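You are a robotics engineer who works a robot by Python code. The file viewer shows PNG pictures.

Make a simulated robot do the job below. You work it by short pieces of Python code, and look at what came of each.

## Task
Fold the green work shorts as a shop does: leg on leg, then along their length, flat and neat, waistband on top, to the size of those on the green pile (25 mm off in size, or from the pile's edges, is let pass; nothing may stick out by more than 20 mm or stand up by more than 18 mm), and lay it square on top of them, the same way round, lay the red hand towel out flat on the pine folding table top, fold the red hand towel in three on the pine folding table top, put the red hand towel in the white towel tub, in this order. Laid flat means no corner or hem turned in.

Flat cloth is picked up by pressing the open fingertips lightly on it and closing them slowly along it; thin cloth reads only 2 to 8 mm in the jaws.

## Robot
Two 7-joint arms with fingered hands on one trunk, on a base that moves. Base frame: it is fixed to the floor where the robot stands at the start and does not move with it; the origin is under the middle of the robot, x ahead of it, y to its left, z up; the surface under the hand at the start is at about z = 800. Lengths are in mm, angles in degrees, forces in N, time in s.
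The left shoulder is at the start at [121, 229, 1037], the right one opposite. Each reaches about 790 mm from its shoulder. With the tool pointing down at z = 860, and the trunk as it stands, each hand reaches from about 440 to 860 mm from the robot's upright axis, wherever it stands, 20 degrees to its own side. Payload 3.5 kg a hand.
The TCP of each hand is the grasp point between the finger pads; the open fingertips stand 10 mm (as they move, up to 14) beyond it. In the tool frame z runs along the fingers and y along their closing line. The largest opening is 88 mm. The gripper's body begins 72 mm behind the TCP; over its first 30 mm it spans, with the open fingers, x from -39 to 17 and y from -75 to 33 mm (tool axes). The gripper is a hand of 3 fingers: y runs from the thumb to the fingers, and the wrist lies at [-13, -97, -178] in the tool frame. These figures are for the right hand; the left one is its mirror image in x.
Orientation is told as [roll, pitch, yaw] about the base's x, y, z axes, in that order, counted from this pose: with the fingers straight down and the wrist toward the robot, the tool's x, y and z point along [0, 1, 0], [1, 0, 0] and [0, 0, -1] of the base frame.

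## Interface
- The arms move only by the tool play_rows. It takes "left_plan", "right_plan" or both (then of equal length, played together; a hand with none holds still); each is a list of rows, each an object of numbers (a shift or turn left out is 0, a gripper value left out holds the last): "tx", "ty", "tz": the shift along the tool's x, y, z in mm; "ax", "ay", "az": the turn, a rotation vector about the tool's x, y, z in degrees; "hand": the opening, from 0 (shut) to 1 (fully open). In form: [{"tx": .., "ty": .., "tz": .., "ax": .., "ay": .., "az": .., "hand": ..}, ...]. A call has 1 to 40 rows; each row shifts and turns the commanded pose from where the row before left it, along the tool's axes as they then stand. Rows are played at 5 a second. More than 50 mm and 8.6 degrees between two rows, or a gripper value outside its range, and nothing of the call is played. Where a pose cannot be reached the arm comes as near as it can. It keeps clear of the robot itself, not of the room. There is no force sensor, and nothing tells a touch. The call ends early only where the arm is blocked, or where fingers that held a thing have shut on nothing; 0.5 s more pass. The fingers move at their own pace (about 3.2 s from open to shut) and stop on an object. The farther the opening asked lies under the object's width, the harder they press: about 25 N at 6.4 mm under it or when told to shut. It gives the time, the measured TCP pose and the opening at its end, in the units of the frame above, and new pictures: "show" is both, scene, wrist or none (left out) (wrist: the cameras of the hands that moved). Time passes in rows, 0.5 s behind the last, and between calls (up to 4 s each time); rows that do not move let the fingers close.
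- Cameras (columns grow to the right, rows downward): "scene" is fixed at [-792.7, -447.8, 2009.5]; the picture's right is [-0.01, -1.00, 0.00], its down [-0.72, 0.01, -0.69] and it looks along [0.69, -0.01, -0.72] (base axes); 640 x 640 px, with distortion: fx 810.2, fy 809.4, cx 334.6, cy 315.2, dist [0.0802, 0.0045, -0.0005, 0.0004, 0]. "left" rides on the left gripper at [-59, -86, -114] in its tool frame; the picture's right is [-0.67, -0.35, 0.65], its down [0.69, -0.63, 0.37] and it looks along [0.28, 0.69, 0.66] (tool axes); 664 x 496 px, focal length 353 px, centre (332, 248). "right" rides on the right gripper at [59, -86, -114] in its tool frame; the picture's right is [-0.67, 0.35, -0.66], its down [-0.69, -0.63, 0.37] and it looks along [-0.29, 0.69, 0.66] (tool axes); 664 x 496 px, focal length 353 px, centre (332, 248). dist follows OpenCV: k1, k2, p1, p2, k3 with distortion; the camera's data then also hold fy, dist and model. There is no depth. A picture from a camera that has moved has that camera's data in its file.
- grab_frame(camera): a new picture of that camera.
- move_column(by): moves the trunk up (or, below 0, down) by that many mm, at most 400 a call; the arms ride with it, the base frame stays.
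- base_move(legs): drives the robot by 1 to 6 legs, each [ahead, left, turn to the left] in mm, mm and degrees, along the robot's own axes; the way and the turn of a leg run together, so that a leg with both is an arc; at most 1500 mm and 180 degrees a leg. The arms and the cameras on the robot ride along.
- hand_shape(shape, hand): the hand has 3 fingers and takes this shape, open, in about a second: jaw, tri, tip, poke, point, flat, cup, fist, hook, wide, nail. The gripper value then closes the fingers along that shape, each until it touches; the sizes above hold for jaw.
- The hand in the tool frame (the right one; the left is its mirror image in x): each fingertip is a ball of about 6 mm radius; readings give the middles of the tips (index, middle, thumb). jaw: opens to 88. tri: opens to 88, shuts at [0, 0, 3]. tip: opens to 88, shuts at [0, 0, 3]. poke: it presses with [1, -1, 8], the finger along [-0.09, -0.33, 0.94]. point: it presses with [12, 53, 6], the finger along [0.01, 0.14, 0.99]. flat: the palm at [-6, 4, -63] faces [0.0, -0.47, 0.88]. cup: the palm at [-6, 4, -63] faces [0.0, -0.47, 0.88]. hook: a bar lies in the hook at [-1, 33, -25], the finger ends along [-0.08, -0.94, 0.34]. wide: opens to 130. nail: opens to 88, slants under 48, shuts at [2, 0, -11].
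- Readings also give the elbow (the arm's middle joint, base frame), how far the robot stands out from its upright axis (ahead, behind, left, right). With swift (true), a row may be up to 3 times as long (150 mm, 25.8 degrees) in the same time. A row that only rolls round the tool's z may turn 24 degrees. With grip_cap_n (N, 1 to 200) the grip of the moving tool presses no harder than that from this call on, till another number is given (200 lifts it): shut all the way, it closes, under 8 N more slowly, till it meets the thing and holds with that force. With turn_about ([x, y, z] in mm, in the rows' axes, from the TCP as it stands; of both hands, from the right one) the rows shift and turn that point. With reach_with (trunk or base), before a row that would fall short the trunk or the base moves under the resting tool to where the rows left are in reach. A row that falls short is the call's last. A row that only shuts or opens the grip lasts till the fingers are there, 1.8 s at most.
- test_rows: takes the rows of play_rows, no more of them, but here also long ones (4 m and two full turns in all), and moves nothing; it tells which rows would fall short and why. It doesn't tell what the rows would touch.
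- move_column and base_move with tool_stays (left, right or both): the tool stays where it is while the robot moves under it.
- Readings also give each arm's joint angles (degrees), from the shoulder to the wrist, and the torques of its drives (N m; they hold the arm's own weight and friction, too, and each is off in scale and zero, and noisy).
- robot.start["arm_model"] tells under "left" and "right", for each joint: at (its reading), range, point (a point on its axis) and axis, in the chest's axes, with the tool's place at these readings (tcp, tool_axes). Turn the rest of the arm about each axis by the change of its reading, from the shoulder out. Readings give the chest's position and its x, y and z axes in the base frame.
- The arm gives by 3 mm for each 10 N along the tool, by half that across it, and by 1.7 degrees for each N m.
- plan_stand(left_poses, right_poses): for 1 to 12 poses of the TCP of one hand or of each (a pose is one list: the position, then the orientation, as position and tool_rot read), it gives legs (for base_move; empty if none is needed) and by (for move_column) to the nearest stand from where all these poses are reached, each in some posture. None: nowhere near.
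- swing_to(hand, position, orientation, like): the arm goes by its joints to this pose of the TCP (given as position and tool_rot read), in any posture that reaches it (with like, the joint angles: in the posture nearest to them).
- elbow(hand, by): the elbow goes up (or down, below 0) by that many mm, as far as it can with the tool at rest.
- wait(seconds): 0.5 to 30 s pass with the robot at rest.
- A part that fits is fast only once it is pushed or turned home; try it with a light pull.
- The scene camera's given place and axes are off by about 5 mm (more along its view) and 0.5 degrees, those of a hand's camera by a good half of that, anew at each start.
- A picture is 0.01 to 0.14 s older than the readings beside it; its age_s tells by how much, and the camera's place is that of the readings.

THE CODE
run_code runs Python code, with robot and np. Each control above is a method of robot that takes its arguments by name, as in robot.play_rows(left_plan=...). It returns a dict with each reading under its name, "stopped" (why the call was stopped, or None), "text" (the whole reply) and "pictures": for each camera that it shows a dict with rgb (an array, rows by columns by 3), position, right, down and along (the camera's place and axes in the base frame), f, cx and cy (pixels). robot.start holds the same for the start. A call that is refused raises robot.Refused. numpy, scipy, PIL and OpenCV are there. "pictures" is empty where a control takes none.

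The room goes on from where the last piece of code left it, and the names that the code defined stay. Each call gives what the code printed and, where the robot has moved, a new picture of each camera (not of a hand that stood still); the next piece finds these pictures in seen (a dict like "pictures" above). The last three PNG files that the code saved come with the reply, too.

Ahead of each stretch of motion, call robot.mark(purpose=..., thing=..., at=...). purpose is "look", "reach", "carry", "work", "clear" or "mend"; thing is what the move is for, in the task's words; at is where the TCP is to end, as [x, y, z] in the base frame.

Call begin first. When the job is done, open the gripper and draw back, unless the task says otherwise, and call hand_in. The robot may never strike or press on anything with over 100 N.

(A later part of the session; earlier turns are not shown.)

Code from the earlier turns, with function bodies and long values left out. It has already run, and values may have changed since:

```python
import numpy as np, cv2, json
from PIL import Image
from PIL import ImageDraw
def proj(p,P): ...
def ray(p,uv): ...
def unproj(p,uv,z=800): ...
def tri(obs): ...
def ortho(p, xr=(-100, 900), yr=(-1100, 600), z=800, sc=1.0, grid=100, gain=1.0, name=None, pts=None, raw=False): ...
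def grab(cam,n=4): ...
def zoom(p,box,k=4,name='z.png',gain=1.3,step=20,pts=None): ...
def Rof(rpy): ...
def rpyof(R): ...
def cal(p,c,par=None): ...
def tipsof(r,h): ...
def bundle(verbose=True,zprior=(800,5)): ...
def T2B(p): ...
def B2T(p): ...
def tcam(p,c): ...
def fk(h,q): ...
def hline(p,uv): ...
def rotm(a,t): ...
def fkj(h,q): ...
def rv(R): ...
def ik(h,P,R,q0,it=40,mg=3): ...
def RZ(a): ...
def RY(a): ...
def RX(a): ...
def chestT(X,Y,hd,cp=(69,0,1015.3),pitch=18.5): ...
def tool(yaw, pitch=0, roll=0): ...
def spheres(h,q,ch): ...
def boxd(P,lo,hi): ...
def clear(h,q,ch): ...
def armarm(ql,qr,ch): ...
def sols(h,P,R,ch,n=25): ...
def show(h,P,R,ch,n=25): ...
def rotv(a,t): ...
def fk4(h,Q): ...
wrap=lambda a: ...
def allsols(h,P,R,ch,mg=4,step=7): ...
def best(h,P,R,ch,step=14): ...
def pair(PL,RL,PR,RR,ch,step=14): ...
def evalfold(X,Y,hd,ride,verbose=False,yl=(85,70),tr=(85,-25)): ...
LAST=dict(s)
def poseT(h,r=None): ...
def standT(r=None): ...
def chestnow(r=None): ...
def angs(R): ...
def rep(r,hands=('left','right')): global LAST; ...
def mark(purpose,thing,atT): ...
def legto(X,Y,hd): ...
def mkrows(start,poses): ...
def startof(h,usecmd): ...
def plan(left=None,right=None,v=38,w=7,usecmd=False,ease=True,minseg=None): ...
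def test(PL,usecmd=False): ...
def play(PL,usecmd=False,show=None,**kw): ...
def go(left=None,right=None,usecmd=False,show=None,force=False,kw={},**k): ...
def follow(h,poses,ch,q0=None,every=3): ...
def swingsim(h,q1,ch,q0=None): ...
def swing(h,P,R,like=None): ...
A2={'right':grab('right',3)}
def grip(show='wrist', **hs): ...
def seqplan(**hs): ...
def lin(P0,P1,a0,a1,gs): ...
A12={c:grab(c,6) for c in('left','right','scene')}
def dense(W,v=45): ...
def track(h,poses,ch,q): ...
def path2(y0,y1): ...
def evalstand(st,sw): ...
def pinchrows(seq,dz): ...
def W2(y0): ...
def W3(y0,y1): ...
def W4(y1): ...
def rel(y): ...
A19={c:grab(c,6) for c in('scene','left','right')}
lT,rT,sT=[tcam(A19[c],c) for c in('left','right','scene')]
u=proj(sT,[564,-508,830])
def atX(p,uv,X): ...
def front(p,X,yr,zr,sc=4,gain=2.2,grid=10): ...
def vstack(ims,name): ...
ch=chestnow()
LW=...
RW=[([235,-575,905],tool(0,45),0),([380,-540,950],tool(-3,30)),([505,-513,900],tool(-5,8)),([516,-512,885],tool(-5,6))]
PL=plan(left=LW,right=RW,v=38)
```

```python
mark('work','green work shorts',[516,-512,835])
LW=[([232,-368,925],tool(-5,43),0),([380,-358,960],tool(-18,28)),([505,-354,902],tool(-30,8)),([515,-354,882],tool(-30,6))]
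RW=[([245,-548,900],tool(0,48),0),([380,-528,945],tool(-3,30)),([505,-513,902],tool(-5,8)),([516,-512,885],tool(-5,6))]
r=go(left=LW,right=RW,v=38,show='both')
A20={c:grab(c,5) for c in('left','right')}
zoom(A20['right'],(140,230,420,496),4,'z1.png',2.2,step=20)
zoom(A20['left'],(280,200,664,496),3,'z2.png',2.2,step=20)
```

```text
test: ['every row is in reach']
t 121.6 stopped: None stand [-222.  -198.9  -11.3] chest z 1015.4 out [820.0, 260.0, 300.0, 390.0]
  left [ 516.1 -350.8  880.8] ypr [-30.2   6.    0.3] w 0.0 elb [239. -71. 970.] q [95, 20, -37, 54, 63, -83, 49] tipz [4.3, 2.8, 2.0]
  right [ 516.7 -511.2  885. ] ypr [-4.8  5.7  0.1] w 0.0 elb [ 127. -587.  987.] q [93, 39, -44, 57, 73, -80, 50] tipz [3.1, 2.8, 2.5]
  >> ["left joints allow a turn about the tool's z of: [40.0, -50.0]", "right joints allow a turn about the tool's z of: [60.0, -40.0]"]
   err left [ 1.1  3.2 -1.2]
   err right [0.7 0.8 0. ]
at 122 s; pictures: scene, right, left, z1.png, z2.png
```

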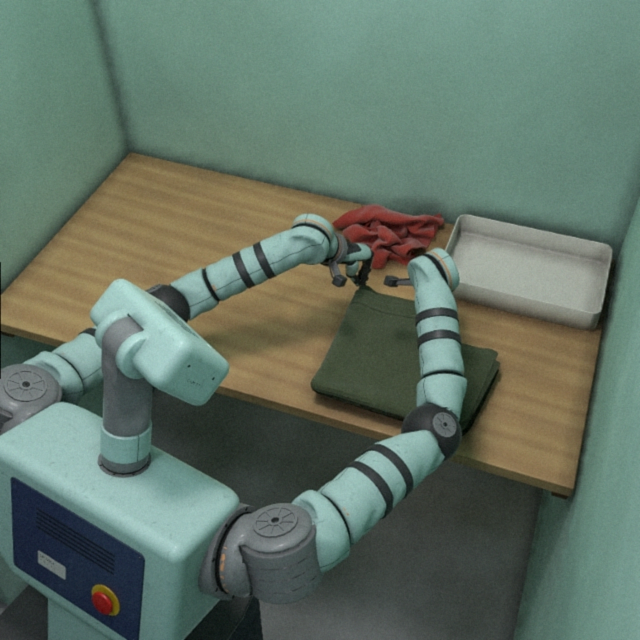

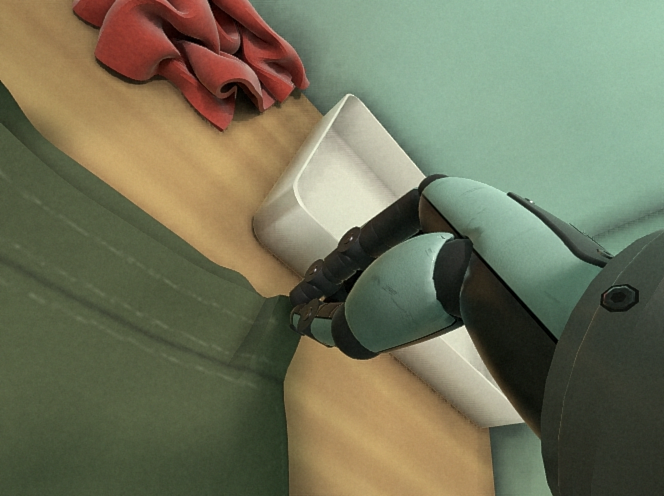

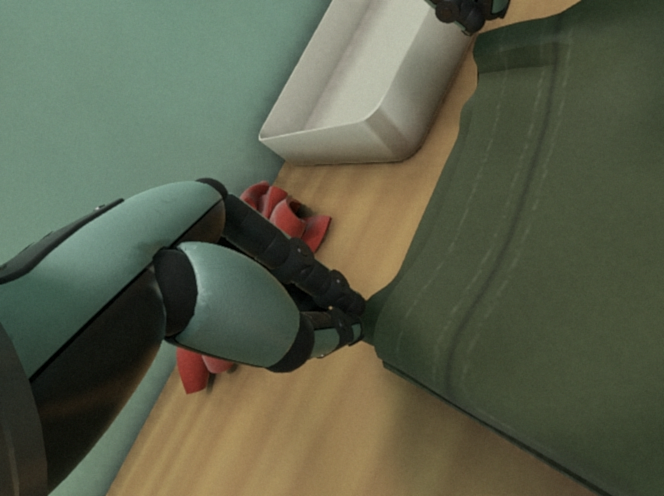

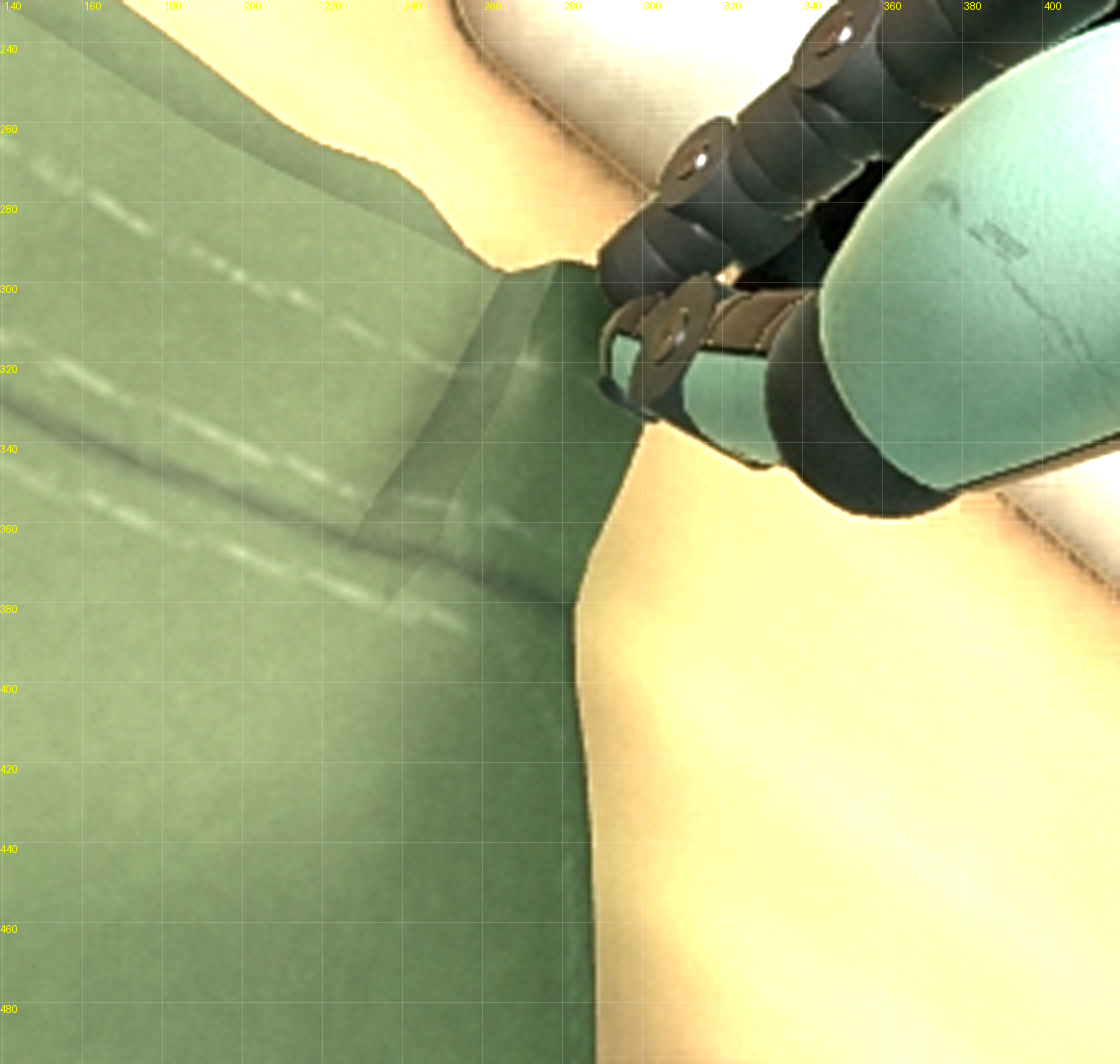

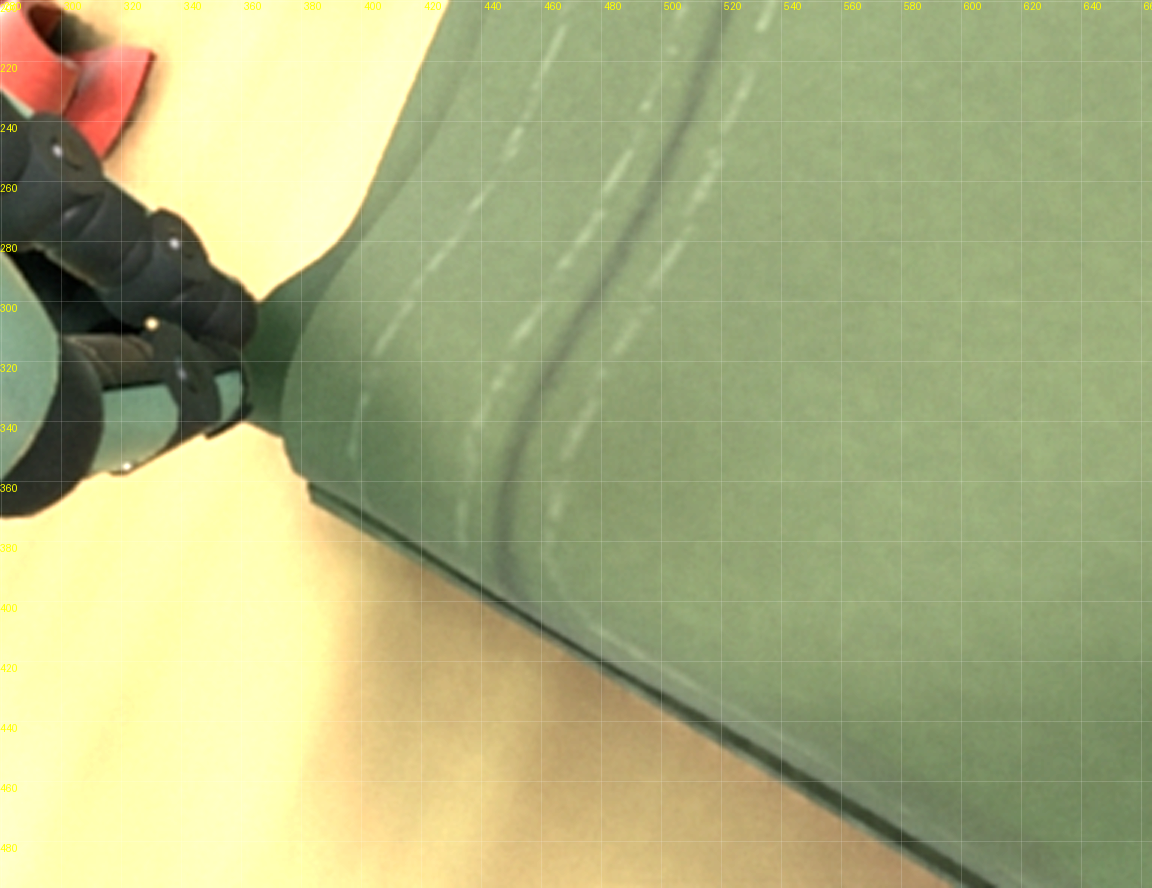

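```python
def darkline(p,ys,z,xr=(470,540)):
    out=[]
    for y in ys:
        xs=np.arange(xr[0],xr[1],.25);v=0
        for dy in(-2,0,2):
            uv=np.nan_to_num(proj(p,np.stack([xs,np.full_like(xs,y+dy),np.full_like(xs,z)],-1)),nan=-9).astype(np.float32)
            v=v+cv2.remap(p['rgb'].astype(np.float32).sum(2),uv[None,:,0],uv[None,:,1],cv2.INTER_LINEAR)[0]
        from scipy.ndimage import gaussian_filter1d as g
        d=g(v,4)/np.maximum(g(v,30),1);out.append(xs[np.argmin(d)] if v.min()>0 else np.nan)
    return np.array(out)
def profile(pa,pb,ys,xr=(470,530)):
    zs=np.arange(820,868,1.);D=np.array([darkline(pa,ys,z,(xr[0]-(z-830)*.9,xr[1]-(z-830)*.9))-darkline(pb,ys,z,(xr[0]-(z-830)*.6,xr[1]-(z-830)*.6+10)) for z in zs])
    for j,y in enumerate(ys):
        d=np.abs(D[:,j]);
        if np.all(np.isnan(d)): print(y,None);continue
        i=np.nanargmin(d);print(y,'z',zs[i],'x',darkline(pa,[y],zs[i],(xr[0]-(zs[i]-830)*.9,xr[1]-(zs[i]-830)*.9)),'res',d[i])
lT,rT,sT=tcam(A20['left'],'left'),tcam(A20['right'],'right'),tcam(A19['scene'],'scene')
profile(sT,lT,[-350,-365,-385,-410,-440,-470,-490,-510]);print();profile(sT,rT,[-440,-470,-490,-510])
ortho(lT,xr=(440,580),yr=(-560,-310),z=835,sc=4,grid=20,gain=2,name='o2.png');ortho(rT,xr=(440,580),yr=(-560,-310),z=835,sc=4,grid=20,gain=2,name='o3.png')
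```

```text
-350 z 837.0 x [494.95] res 7.149999999999977
-365 z 844.0 x [487.9] res 1.5499999999999545
-385 z 842.0 x [485.2] res 0.10000000000002274
-410 z 839.0 x [484.9] res 0.20000000000004547
-440 z 840.0 x [486.25] res 0.25
-470 z 839.0 x [489.65] res 0.20000000000004547
-490 z 843.0 x [492.05] res 0.35000000000002274
-510 z 853.0 x [493.05] res 0.39999999999997726

-440 z 843.0 x [483.55] res 0.10000000000002274
-470 z 842.0 x [486.95] res 0.10000000000002274
-490 z 845.0 x [490.] res 0.0
-510 z 849.0 x [496.9] res 2.5499999999999545
at 122 s; pictures: o2.png, o3.png
```

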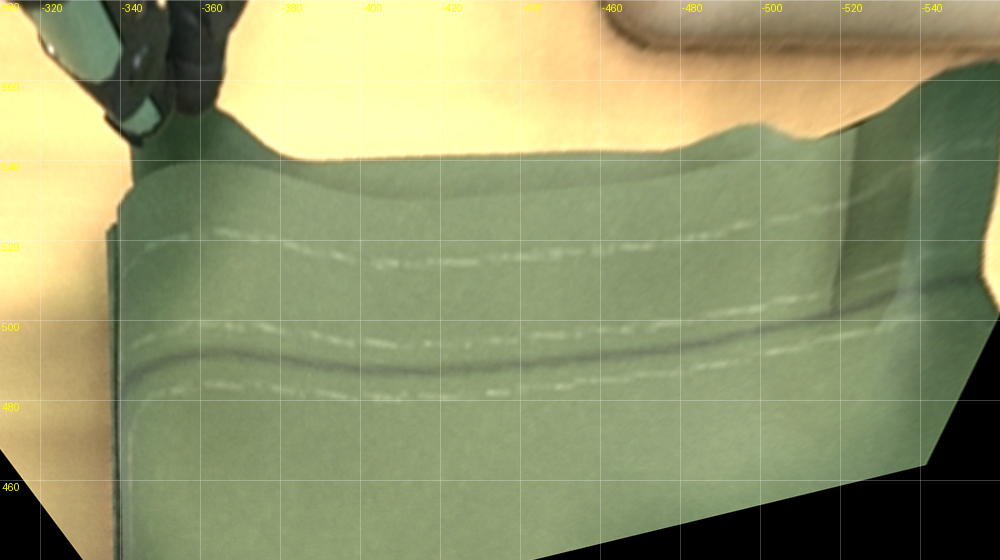

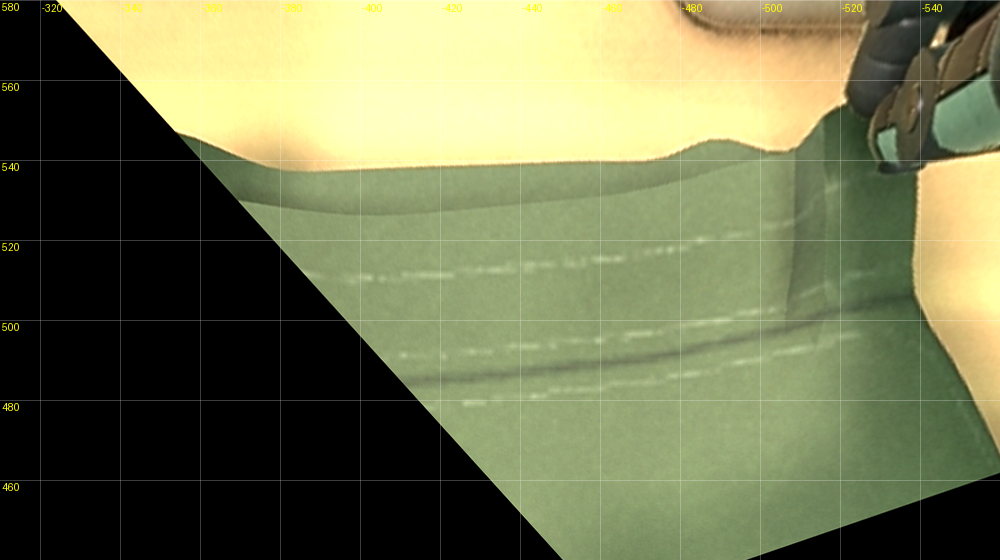

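```python
mark('work','green work shorts',[516,-512,836])
r=go(left=[([515,-354,836],tool(-30,4))],right=[([516,-512,836],tool(-5,4))],v=9,show='wrist')
for h in('left','right'): print(h,B2T(tipsof(LAST,h)).round(1),LAST[h+'_joint torques'])
```

```text
test: ['every row is in reach']
t 123.4 stopped: None stand [-221.9 -198.9  -11.3] chest z 1016.5 out [820.0, 260.0, 300.0, 380.0]
  left [ 513.8 -353.8  844.6] ypr [-29.5   4.6  -0.4] w 0.0 elb [234. -78. 957.] q [93, 18, -38, 50, 61, -79, 47] tipz [1.9, 1.6, 0.2]
  right [ 515.8 -511.6  844.6] ypr [-5.2  4.7  0.1] w 0.0 elb [ 127. -582.  969.] q [90, 37, -44, 54, 70, -75, 48] tipz [2.0, 2.7, -0.3]
  >> ["left joints allow a turn about the tool's z of: [40.0, -50.0]", "right joints allow a turn about the tool's z of: [50.0, -40.0]"]
   err left [-1.2  0.2  8.6]
   err right [-0.2  0.4  8.6]
left [[ 511.2 -357.6  842.7]
 [ 518.5 -345.8  842.9]
 [ 516.1 -352.5  844.5]] [6.64, -0.11, -1.08, -1.17, 1.22, -1.21, -0.31]
right [[ 515.4 -506.9  842.5]
 [ 513.9 -520.9  841.8]
 [ 516.  -513.8  844.9]] [5.19, 1.13, -0.45, -0.38, 0.99, -1.54, -0.03]
at 123 s; pictures: scene, right, left
```

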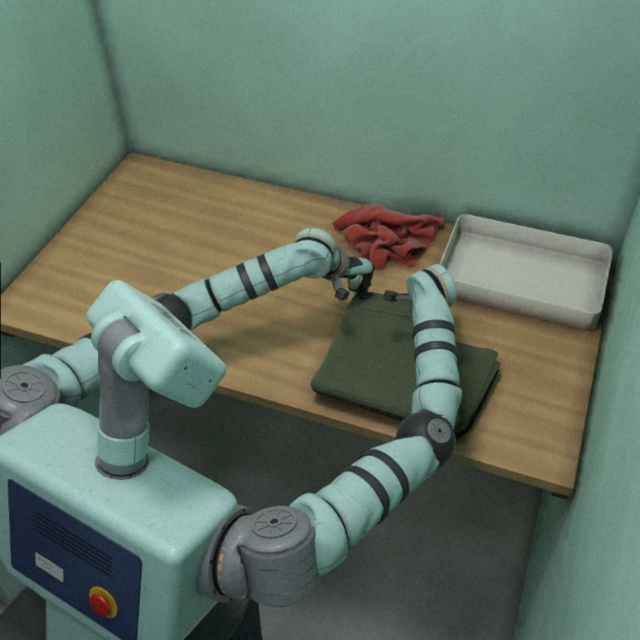

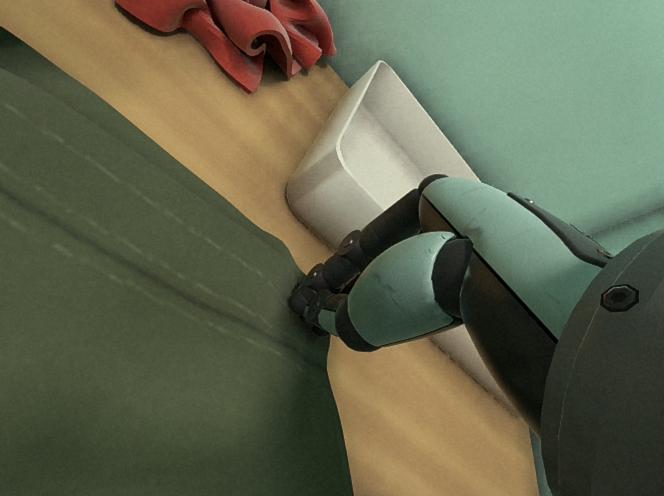

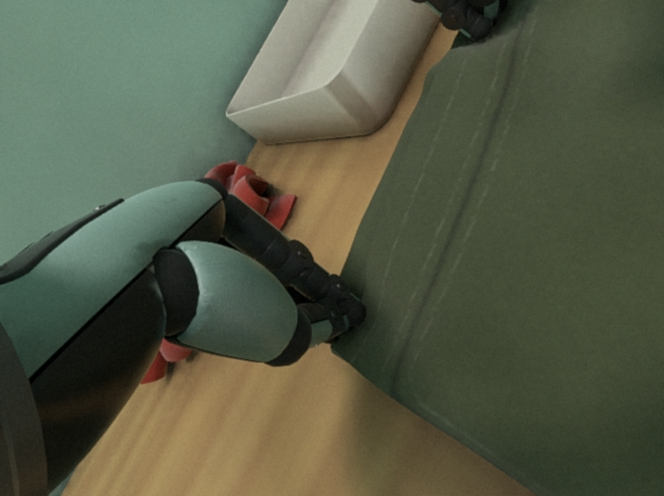

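```python
mark('clear','green work shorts',[500,-512,895])
r=go(left=[([514,-354,880],tool(-30,6)),([500,-340,900],tool(-30,6))],right=[([516,-512,880],tool(-5,6)),([500,-512,900],tool(-5,6))],usecmd=True,v=22,show='both')
A21={c:grab(c,5) for c in('left','right','scene')}
lT,rT,sT=[tcam(A21[c],c) for c in('left','right','scene')]
ims=[ortho(p,xr=(440,580),yr=(-560,-310),z=838,sc=4,grid=20,gain=2) for p in(lT,rT,sT)];vstack(ims,'f.png')
```

```text
test: ['every row is in reach']
t 124.9 stopped: None stand [-222.1 -198.9  -11.3] chest z 1015.2 out [800.0, 260.0, 310.0, 410.0]
  left [ 499.7 -340.1  900.2] ypr [-29.9   6.   -0.2] w 0.0 elb [243. -52. 970.] q [94, 23, -37, 63, 67, -90, 54] tipz [1.2, 2.5, 0.2]
  right [ 499.7 -512.6  900.1] ypr [-5.3  5.9 -0.2] w 0.0 elb [ 119. -603.  987.] q [92, 42, -42, 65, 74, -85, 54] tipz [1.7, 2.0, -0.7]
  >> ["left joints allow a turn about the tool's z of: [50.0, -60.0]", "right joints allow a turn about the tool's z of: [70.0, -50.0]"]
   err left [-0.3 -0.1  0.2]
   err right [-0.3 -0.6  0.1]
at 125 s; pictures: scene, right, left, f.png
```

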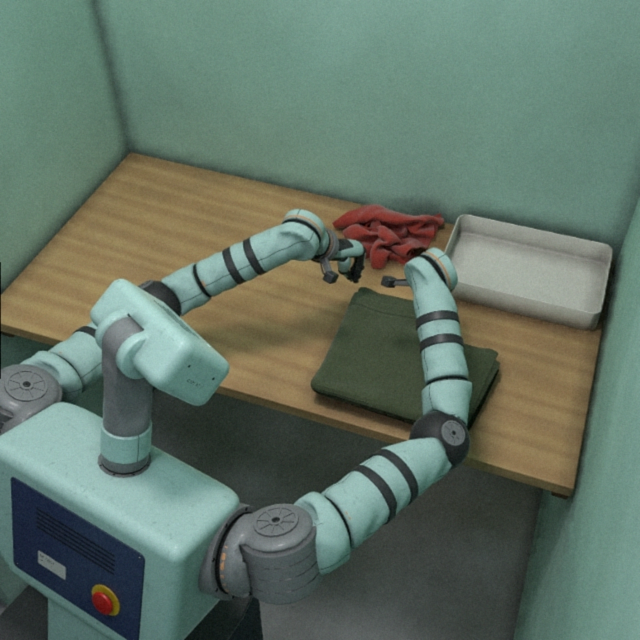

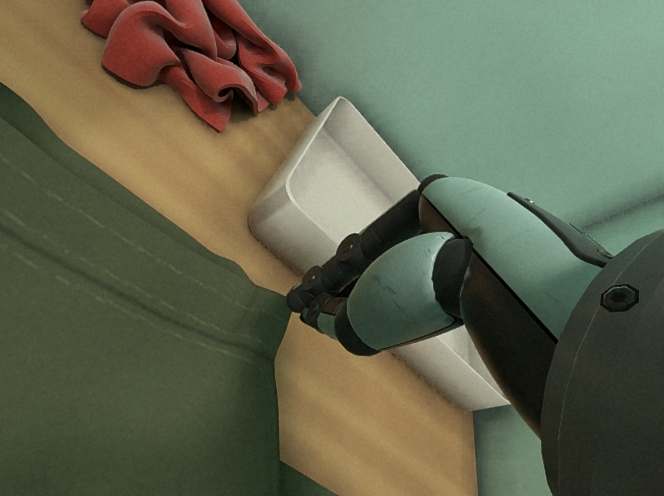

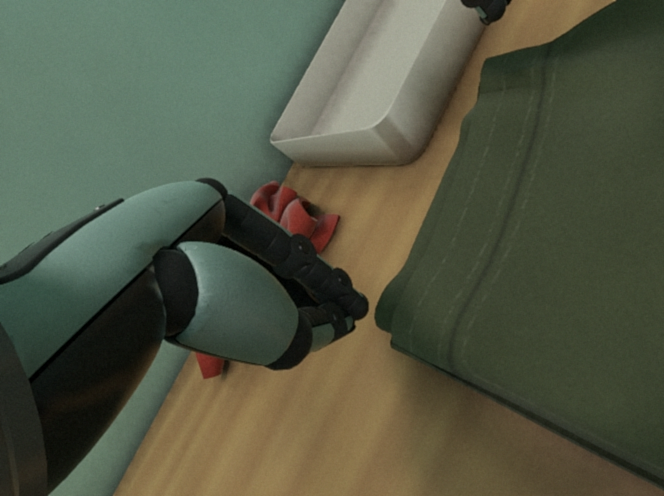

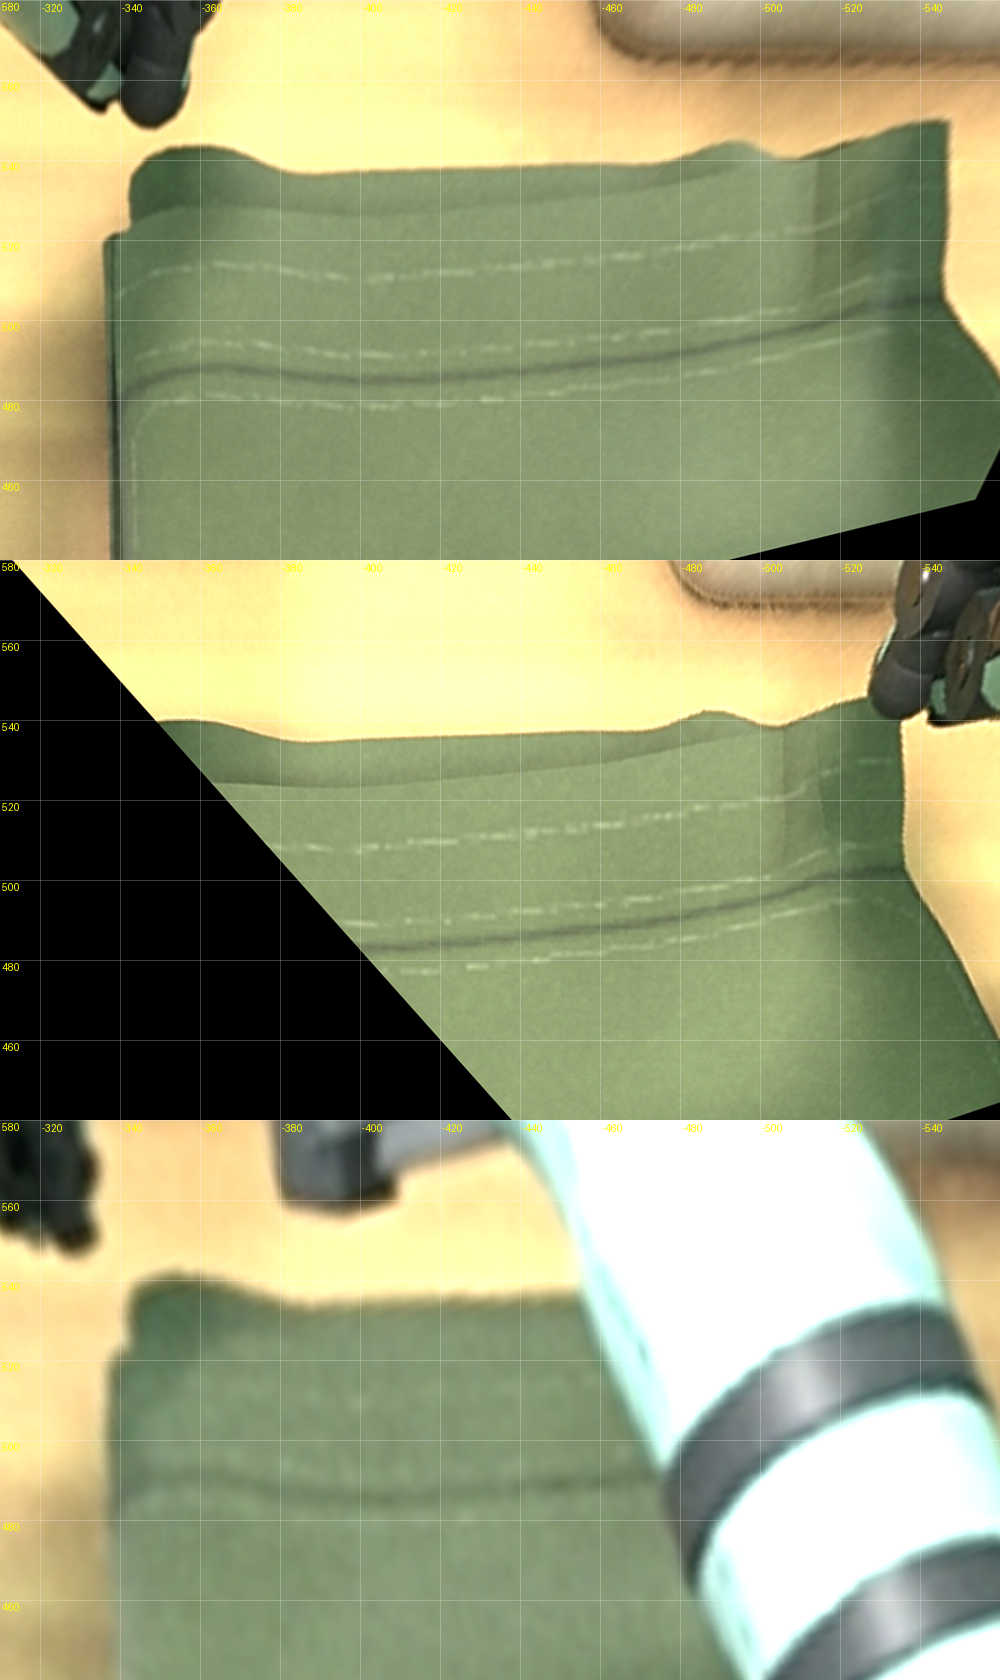

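```python
mark('work','green work shorts',[270,-480,843])
YL=[-358,-404,-450];YR=[-504,-550,-598];aL=tool(-22,5);aR=tool(0,5)
PL=plan(left=[([330,-354,895],aL),([272,YL[0],875],aL)],right=[([330,-506,895],aR),([272,YR[0],875],aR)],v=40)
def pats(Y,a):
    out=[]
    for i,y in enumerate(Y):
        for z in([860,849,843,843,858,872] if i==0 else[862,850,843,843,858,872]): out.append((np.array([270,y,z],float),a,None))
        if i<len(Y)-1: out.append((np.array([270,(y+Y[i+1])/2,876.]),a,None));out.append((np.array([270,Y[i+1],872.]),a,None))
    return out
PL['left']+=pats(YL,aL);PL['right']+=pats(YR,aR)
ch=chestnow();follow('left',PL['left'],ch,every=8);follow('right',PL['right'],ch,every=8)
n0=len(PL['left'])-len(pats(YL,aL))+4
if test(PL): r=play({h:x[:n0] for h,x in PL.items()},show='wrist')
REST={h:x[n0:] for h,x in PL.items()}
```

```text
0 [ 481. -342.  900.] [ 93.  24. -37.  68.  67. -93.  60.] 0 [246. -48. 961.] [311. 101. 108.]
8 [ 270. -358.  860.] [  84.   20.  -50.  111.   82. -138.  122.] 0 [230. -51. 907.] [310.  47. 107.]
16 [ 270. -404.  862.] [  88.   13.  -51.  101.   77. -134.  118.] 0 [221. -92. 915.] [311.  55.  92.]
24 [ 270. -450.  862.] [  92.    6.  -51.   89.   71. -127.  114.] 0 [ 208. -131.  928.] [311.  70.  78.]
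29 [ 270. -450.  872.] [  93.    6.  -50.   89.   73. -129.  114.] 0 [ 209. -133.  932.] [311.  75.  77.]
0 [ 481. -512.  900.] [ 89.  45. -42.  71.  75. -87.  57.] 0 [ 112. -617.  980.] [162. 142. 146.]
8 [ 270. -504.  860.] [ 64.  73. -35. 128.  82. -92.  83.] 0 [ -25. -730.  969.] [ 49. 102. 190.]
16 [ 270. -550.  862.] [ 58.  80. -29. 125.  84. -84.  72.] 0 [ -60. -743.  981.] [ 36. 104. 216.]
24 [ 270. -598.  862.] [ 51.  85. -24. 120.  86. -75.  61.] 0 [ -90. -752.  995.] [ 27. 104. 227.]
29 [ 270. -598.  872.] [ 52.  86. -23. 120.  88. -76.  61.] 0 [ -89. -752. 1000.] [ 27. 114. 227.]
test: ['every row is in reach']
t 128.1 stopped: None stand [-222.  -198.9  -11.3] chest z 1015.8 out [580.0, 260.0, 310.0, 550.0]
  left [ 269.1 -357.5  846.7] ypr [-22.2   5.2  -0.3] w 0.0 elb [225. -45. 901.] q [83, 21, -51, 112, 79, -135, 120] tipz [0.8, 2.3, 0.5]
  right [ 268.7 -503.6  845. ] ypr [-0.1  5.5 -0. ] w 0.0 elb [ -31. -731.  970.] q [64, 74, -38, 129, 78, -89, 84] tipz [1.1, 3.2, 0.2]
  >> ["left joints allow a turn about the tool's z of: [160.0, -30.0]", "right joints allow a turn about the tool's z of: [50.0, -130.0]"]
   err left [-0.9  0.5  3.7]
   err right [-1.3  0.4  2. ]
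at 128 s; pictures: scene, right, left
```

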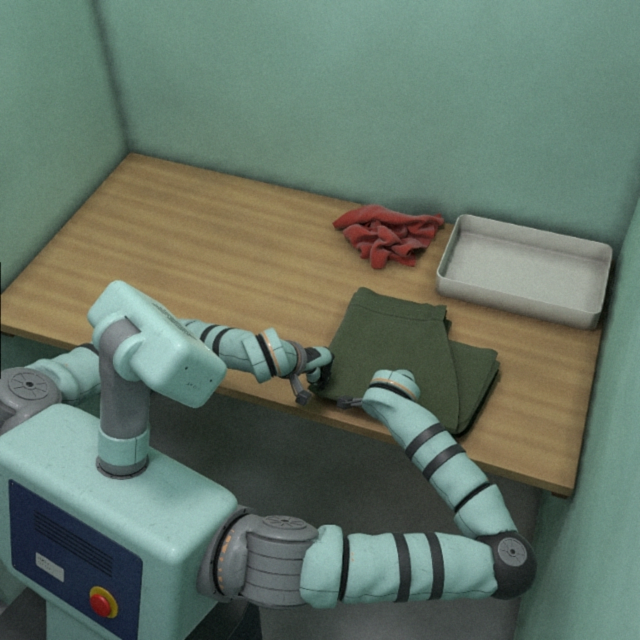

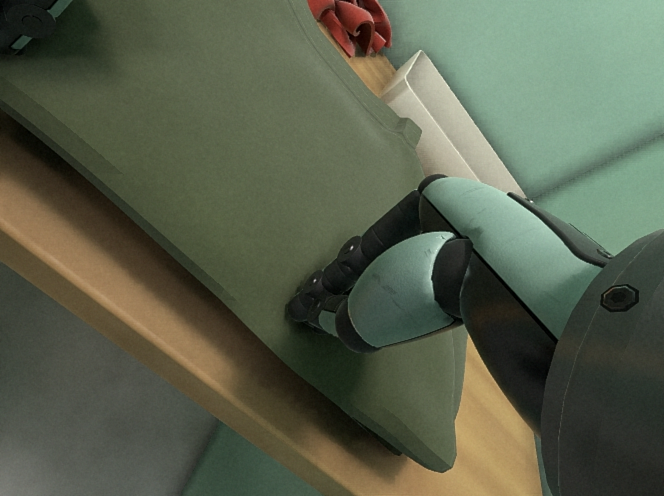

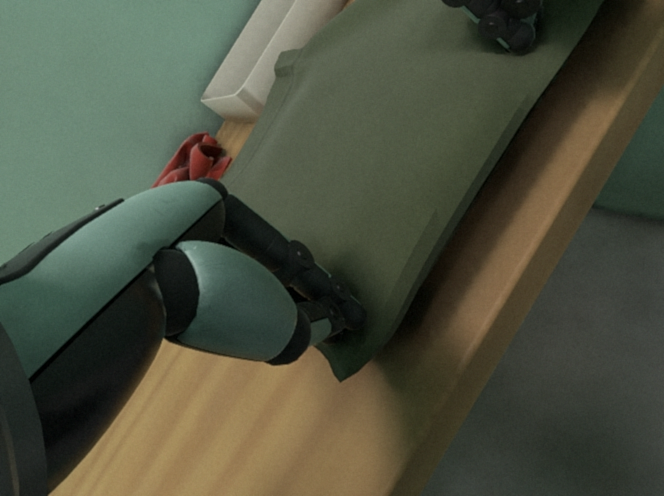

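```python
for h in REST:
    REST[h]=[(P+np.array([-4*min(1,i/2),0,-1.5 if P[2]<845 else 0]),R,g) for i,(P,R,g) in enumerate(REST[h])]
    P,R,g=REST[h][-1];REST[h]+=[(P+[0,0,14],R,None),(P+[0,0,22],R,None)]
if test(REST,True): r=play(REST,usecmd=True,show='both')
A22={c:grab(c,6) for c in('left','right','scene')}
```

```text
test: ['every row is in reach']
t 132.6 stopped: None stand [-222.1 -198.9  -11.3] chest z 1015.7 out [590.0, 260.0, 300.0, 590.0]
  left [ 265.1 -450.2  893.2] ypr [-22.    4.8  -0.1] w 0.0 elb [ 220. -126.  978.] q [101, 11, -56, 91, 82, -126, 119] tipz [1.8, -0.9, -1.9]
  right [ 264.9 -597.8  892.2] ypr [-0.2  5.3  0.2] w 0.0 elb [ -98. -752. 1027.] q [57, 90, -27, 121, 91, -74, 62] tipz [1.1, 3.8, 0.3]
  >> ["left joints allow a turn about the tool's z of: [130.0, -40.0]", "right joints allow a turn about the tool's z of: [70.0, -100.0]"]
   err left [-0.9 -0.2 -0.8]
   err right [-1.1  0.2 -1.8]
at 143 s; pictures: scene, right, left
```

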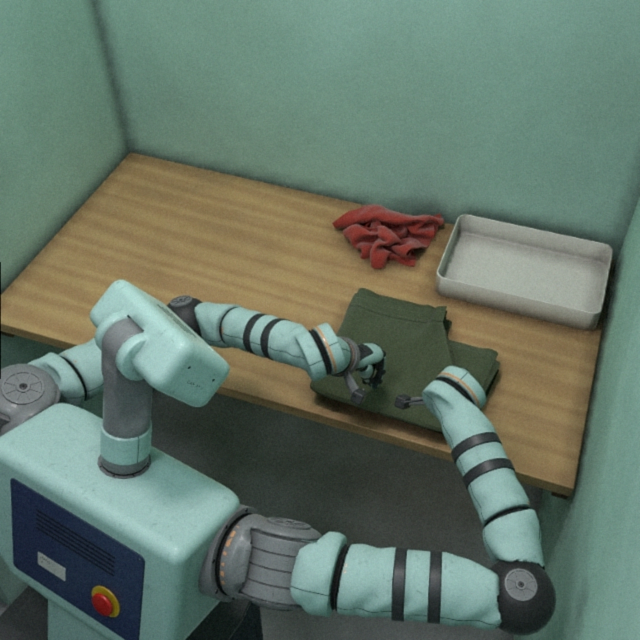

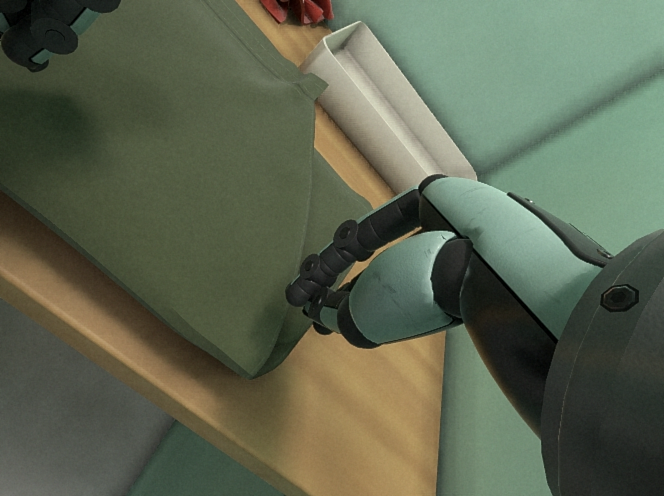

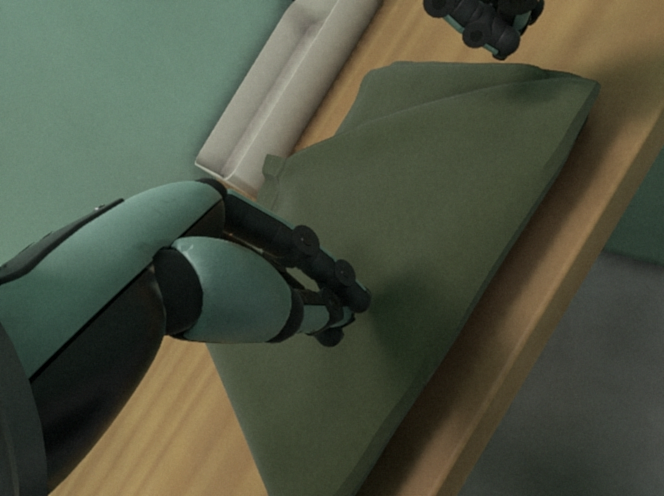

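```python
a=ortho(tcam(A2['scene'],'scene'),xr=(220,570),yr=(-680,-300),z=830,sc=2,grid=20,gain=1.9)
b=ortho(tcam(A22['scene'],'scene'),xr=(220,570),yr=(-680,-300),z=840,sc=2,grid=20,gain=1.9)
c=ortho(tcam(A22['left'],'left'),xr=(220,570),yr=(-680,-300),z=840,sc=2,grid=20,gain=1.9)
d=ortho(tcam(A22['right'],'right'),xr=(220,570),yr=(-680,-300),z=840,sc=2,grid=20,gain=1.9)
def grid2(ims,name):
    w,h=ims[0].size;o=Image.new('RGB',(2*w,h*((len(ims)+1)//2)))
    for i,m in enumerate(ims):o.paste(m,((i%2)*w,(i//2)*h))
    o.save(name)
grid2([a,b,c,d],'f.png')
```

```text
at 143 s; pictures: f.png
```

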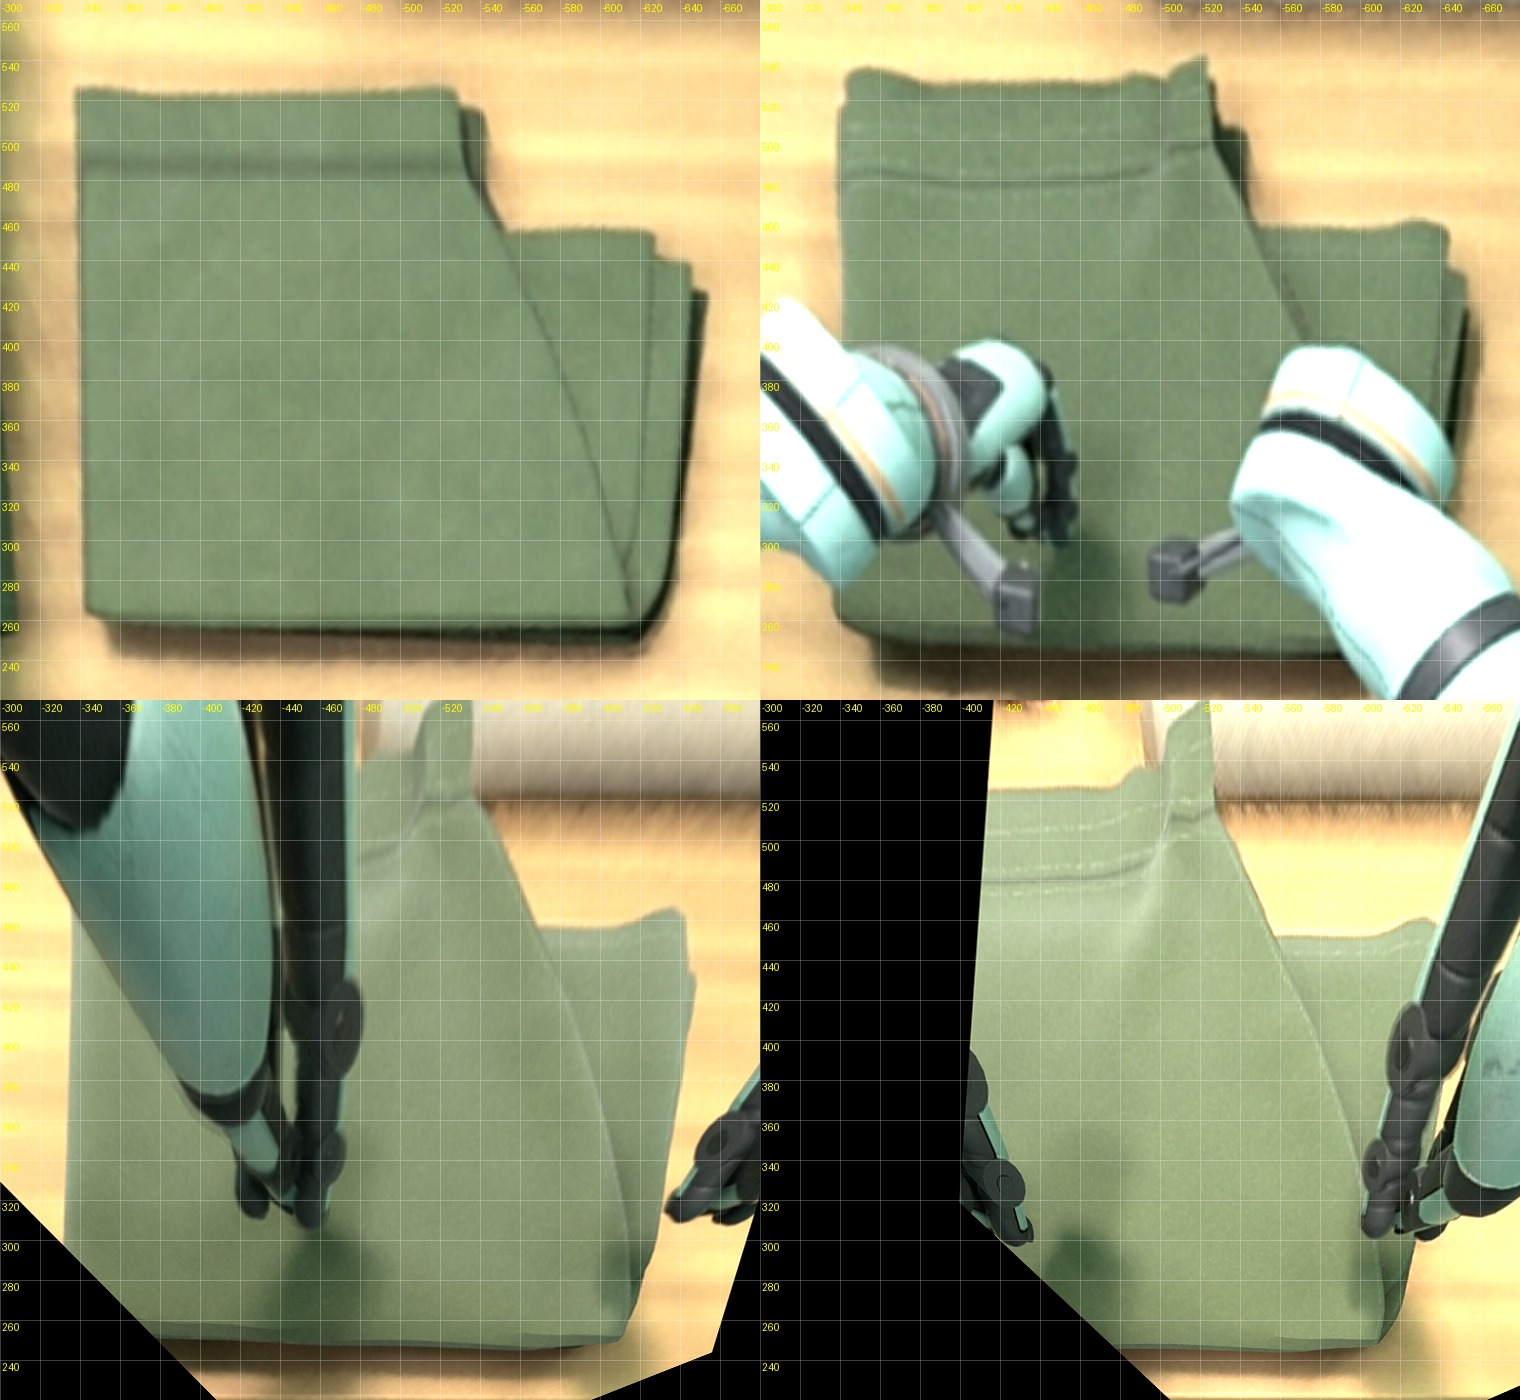

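```python
ims=[zoom(A22['left'],(245,135,305,195),12,None,2.2,step=10),zoom(A22['right'],(285,55,345,115),12,None,2.0,step=10),zoom(A22['scene'],(425,292,455,322),24,None,2.0,step=5),zoom(A21['left'],(460,40,520,100),12,None,2.2,step=10)]
grid2(ims,'f.png')
```

```text
at 143 s; pictures: f.png
```

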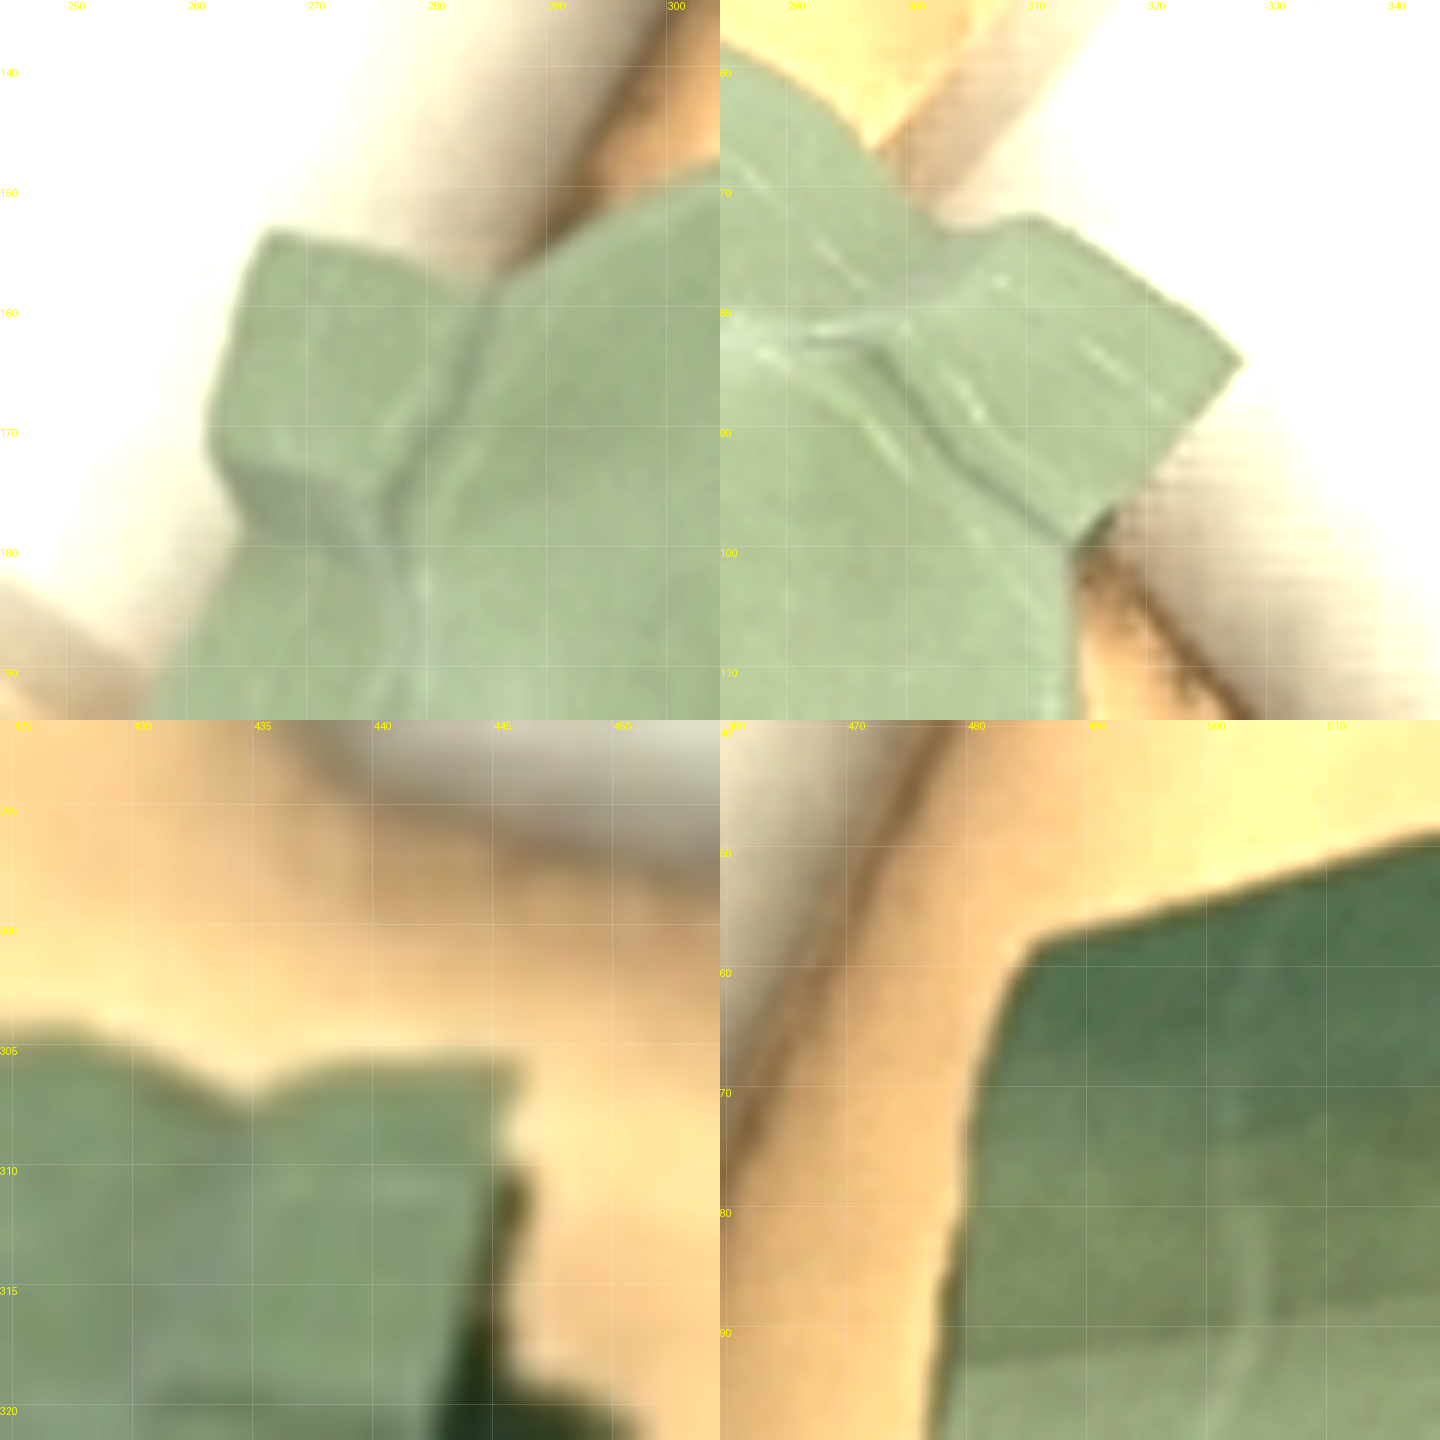

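```python
lT,rT,sT=[tcam(A22[c],c) for c in('left','right','scene')]
print('tip',tri([(lT,(266.5,153.3)),(rT,(328,84.5)),(sT,(446.3,305.4))]))
print('tip+A21',tri([(tcam(A21['left'],'left'),(485.3,58)),(lT,(266.5,153.3)),(rT,(328,84.5)),(sT,(446.3,305.4))]))
print('seam end',tri([(lT,(286,158)),(rT,(313.7,100.2)),(sT,(442.5,321))]))
print('kink',tri([(lT,(261.5,171)),(rT,(310,72.3)),(sT,(438,305.8))]))
print('valley',tri([(lT,(264.7,178.5)),(rT,(303,73.7)),(sT,(434.8,307.7))]))
profile(sT,rT,[-420,-440,-470,-490,-510],xr=(465,525))
```

```text
tip (array([ 522.27509998, -526.66713539,  860.93970558]), [array([0.6, 1.2]), array([ 1.4, -1. ]), array([0.2, 0.3])])
tip+A21 (array([ 530.34280225, -526.20445427,  856.66544372]), [array([ 2.9, -2.6]), array([0.7, 3.2]), array([ 0.5, -0.4]), array([ 0.8, -1.1])])
seam end (array([ 484.23373091, -528.91523402,  855.94086678]), [array([0.9, 1. ]), array([ 1.3, -0.9]), array([-0. ,  0.1])])
kink (array([ 521.79288312, -508.52720647,  855.17279171]), [array([1.3, 1.1]), array([2.7, 0.2]), array([-0.8, -0.1])])
valley (array([ 520.96692518, -503.73194885,  848.61337652]), [array([1. , 0.9]), array([ 1.8, -0.2]), array([-0.4, -0. ])])
-420 z 840.0 x [478.] res 1.0
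-440 z 839.0 x [479.65] res 2.2000000000000455
-470 z 840.0 x [480.25] res 1.25
-490 z 843.0 x [481.3] res 0.10000000000002274
-510 z 852.0 x [484.7] res 0.35000000000002274
at 143 s; pictures: none, as the robot has not moved
```

```python
zoom(A21['right'],(70,0,320,145),6,'z1.png',1.9,step=0)
zoom(seen['right'] if False else A12['right'],(320,230,530,496),5,'z2.png',1.9,step=0)
zoom(A20['left'],(165,170,345,400),5,'z3.png',2.2,step=0)
```

```text
at 143 s; pictures: z1.png, z2.png, z3.png
```

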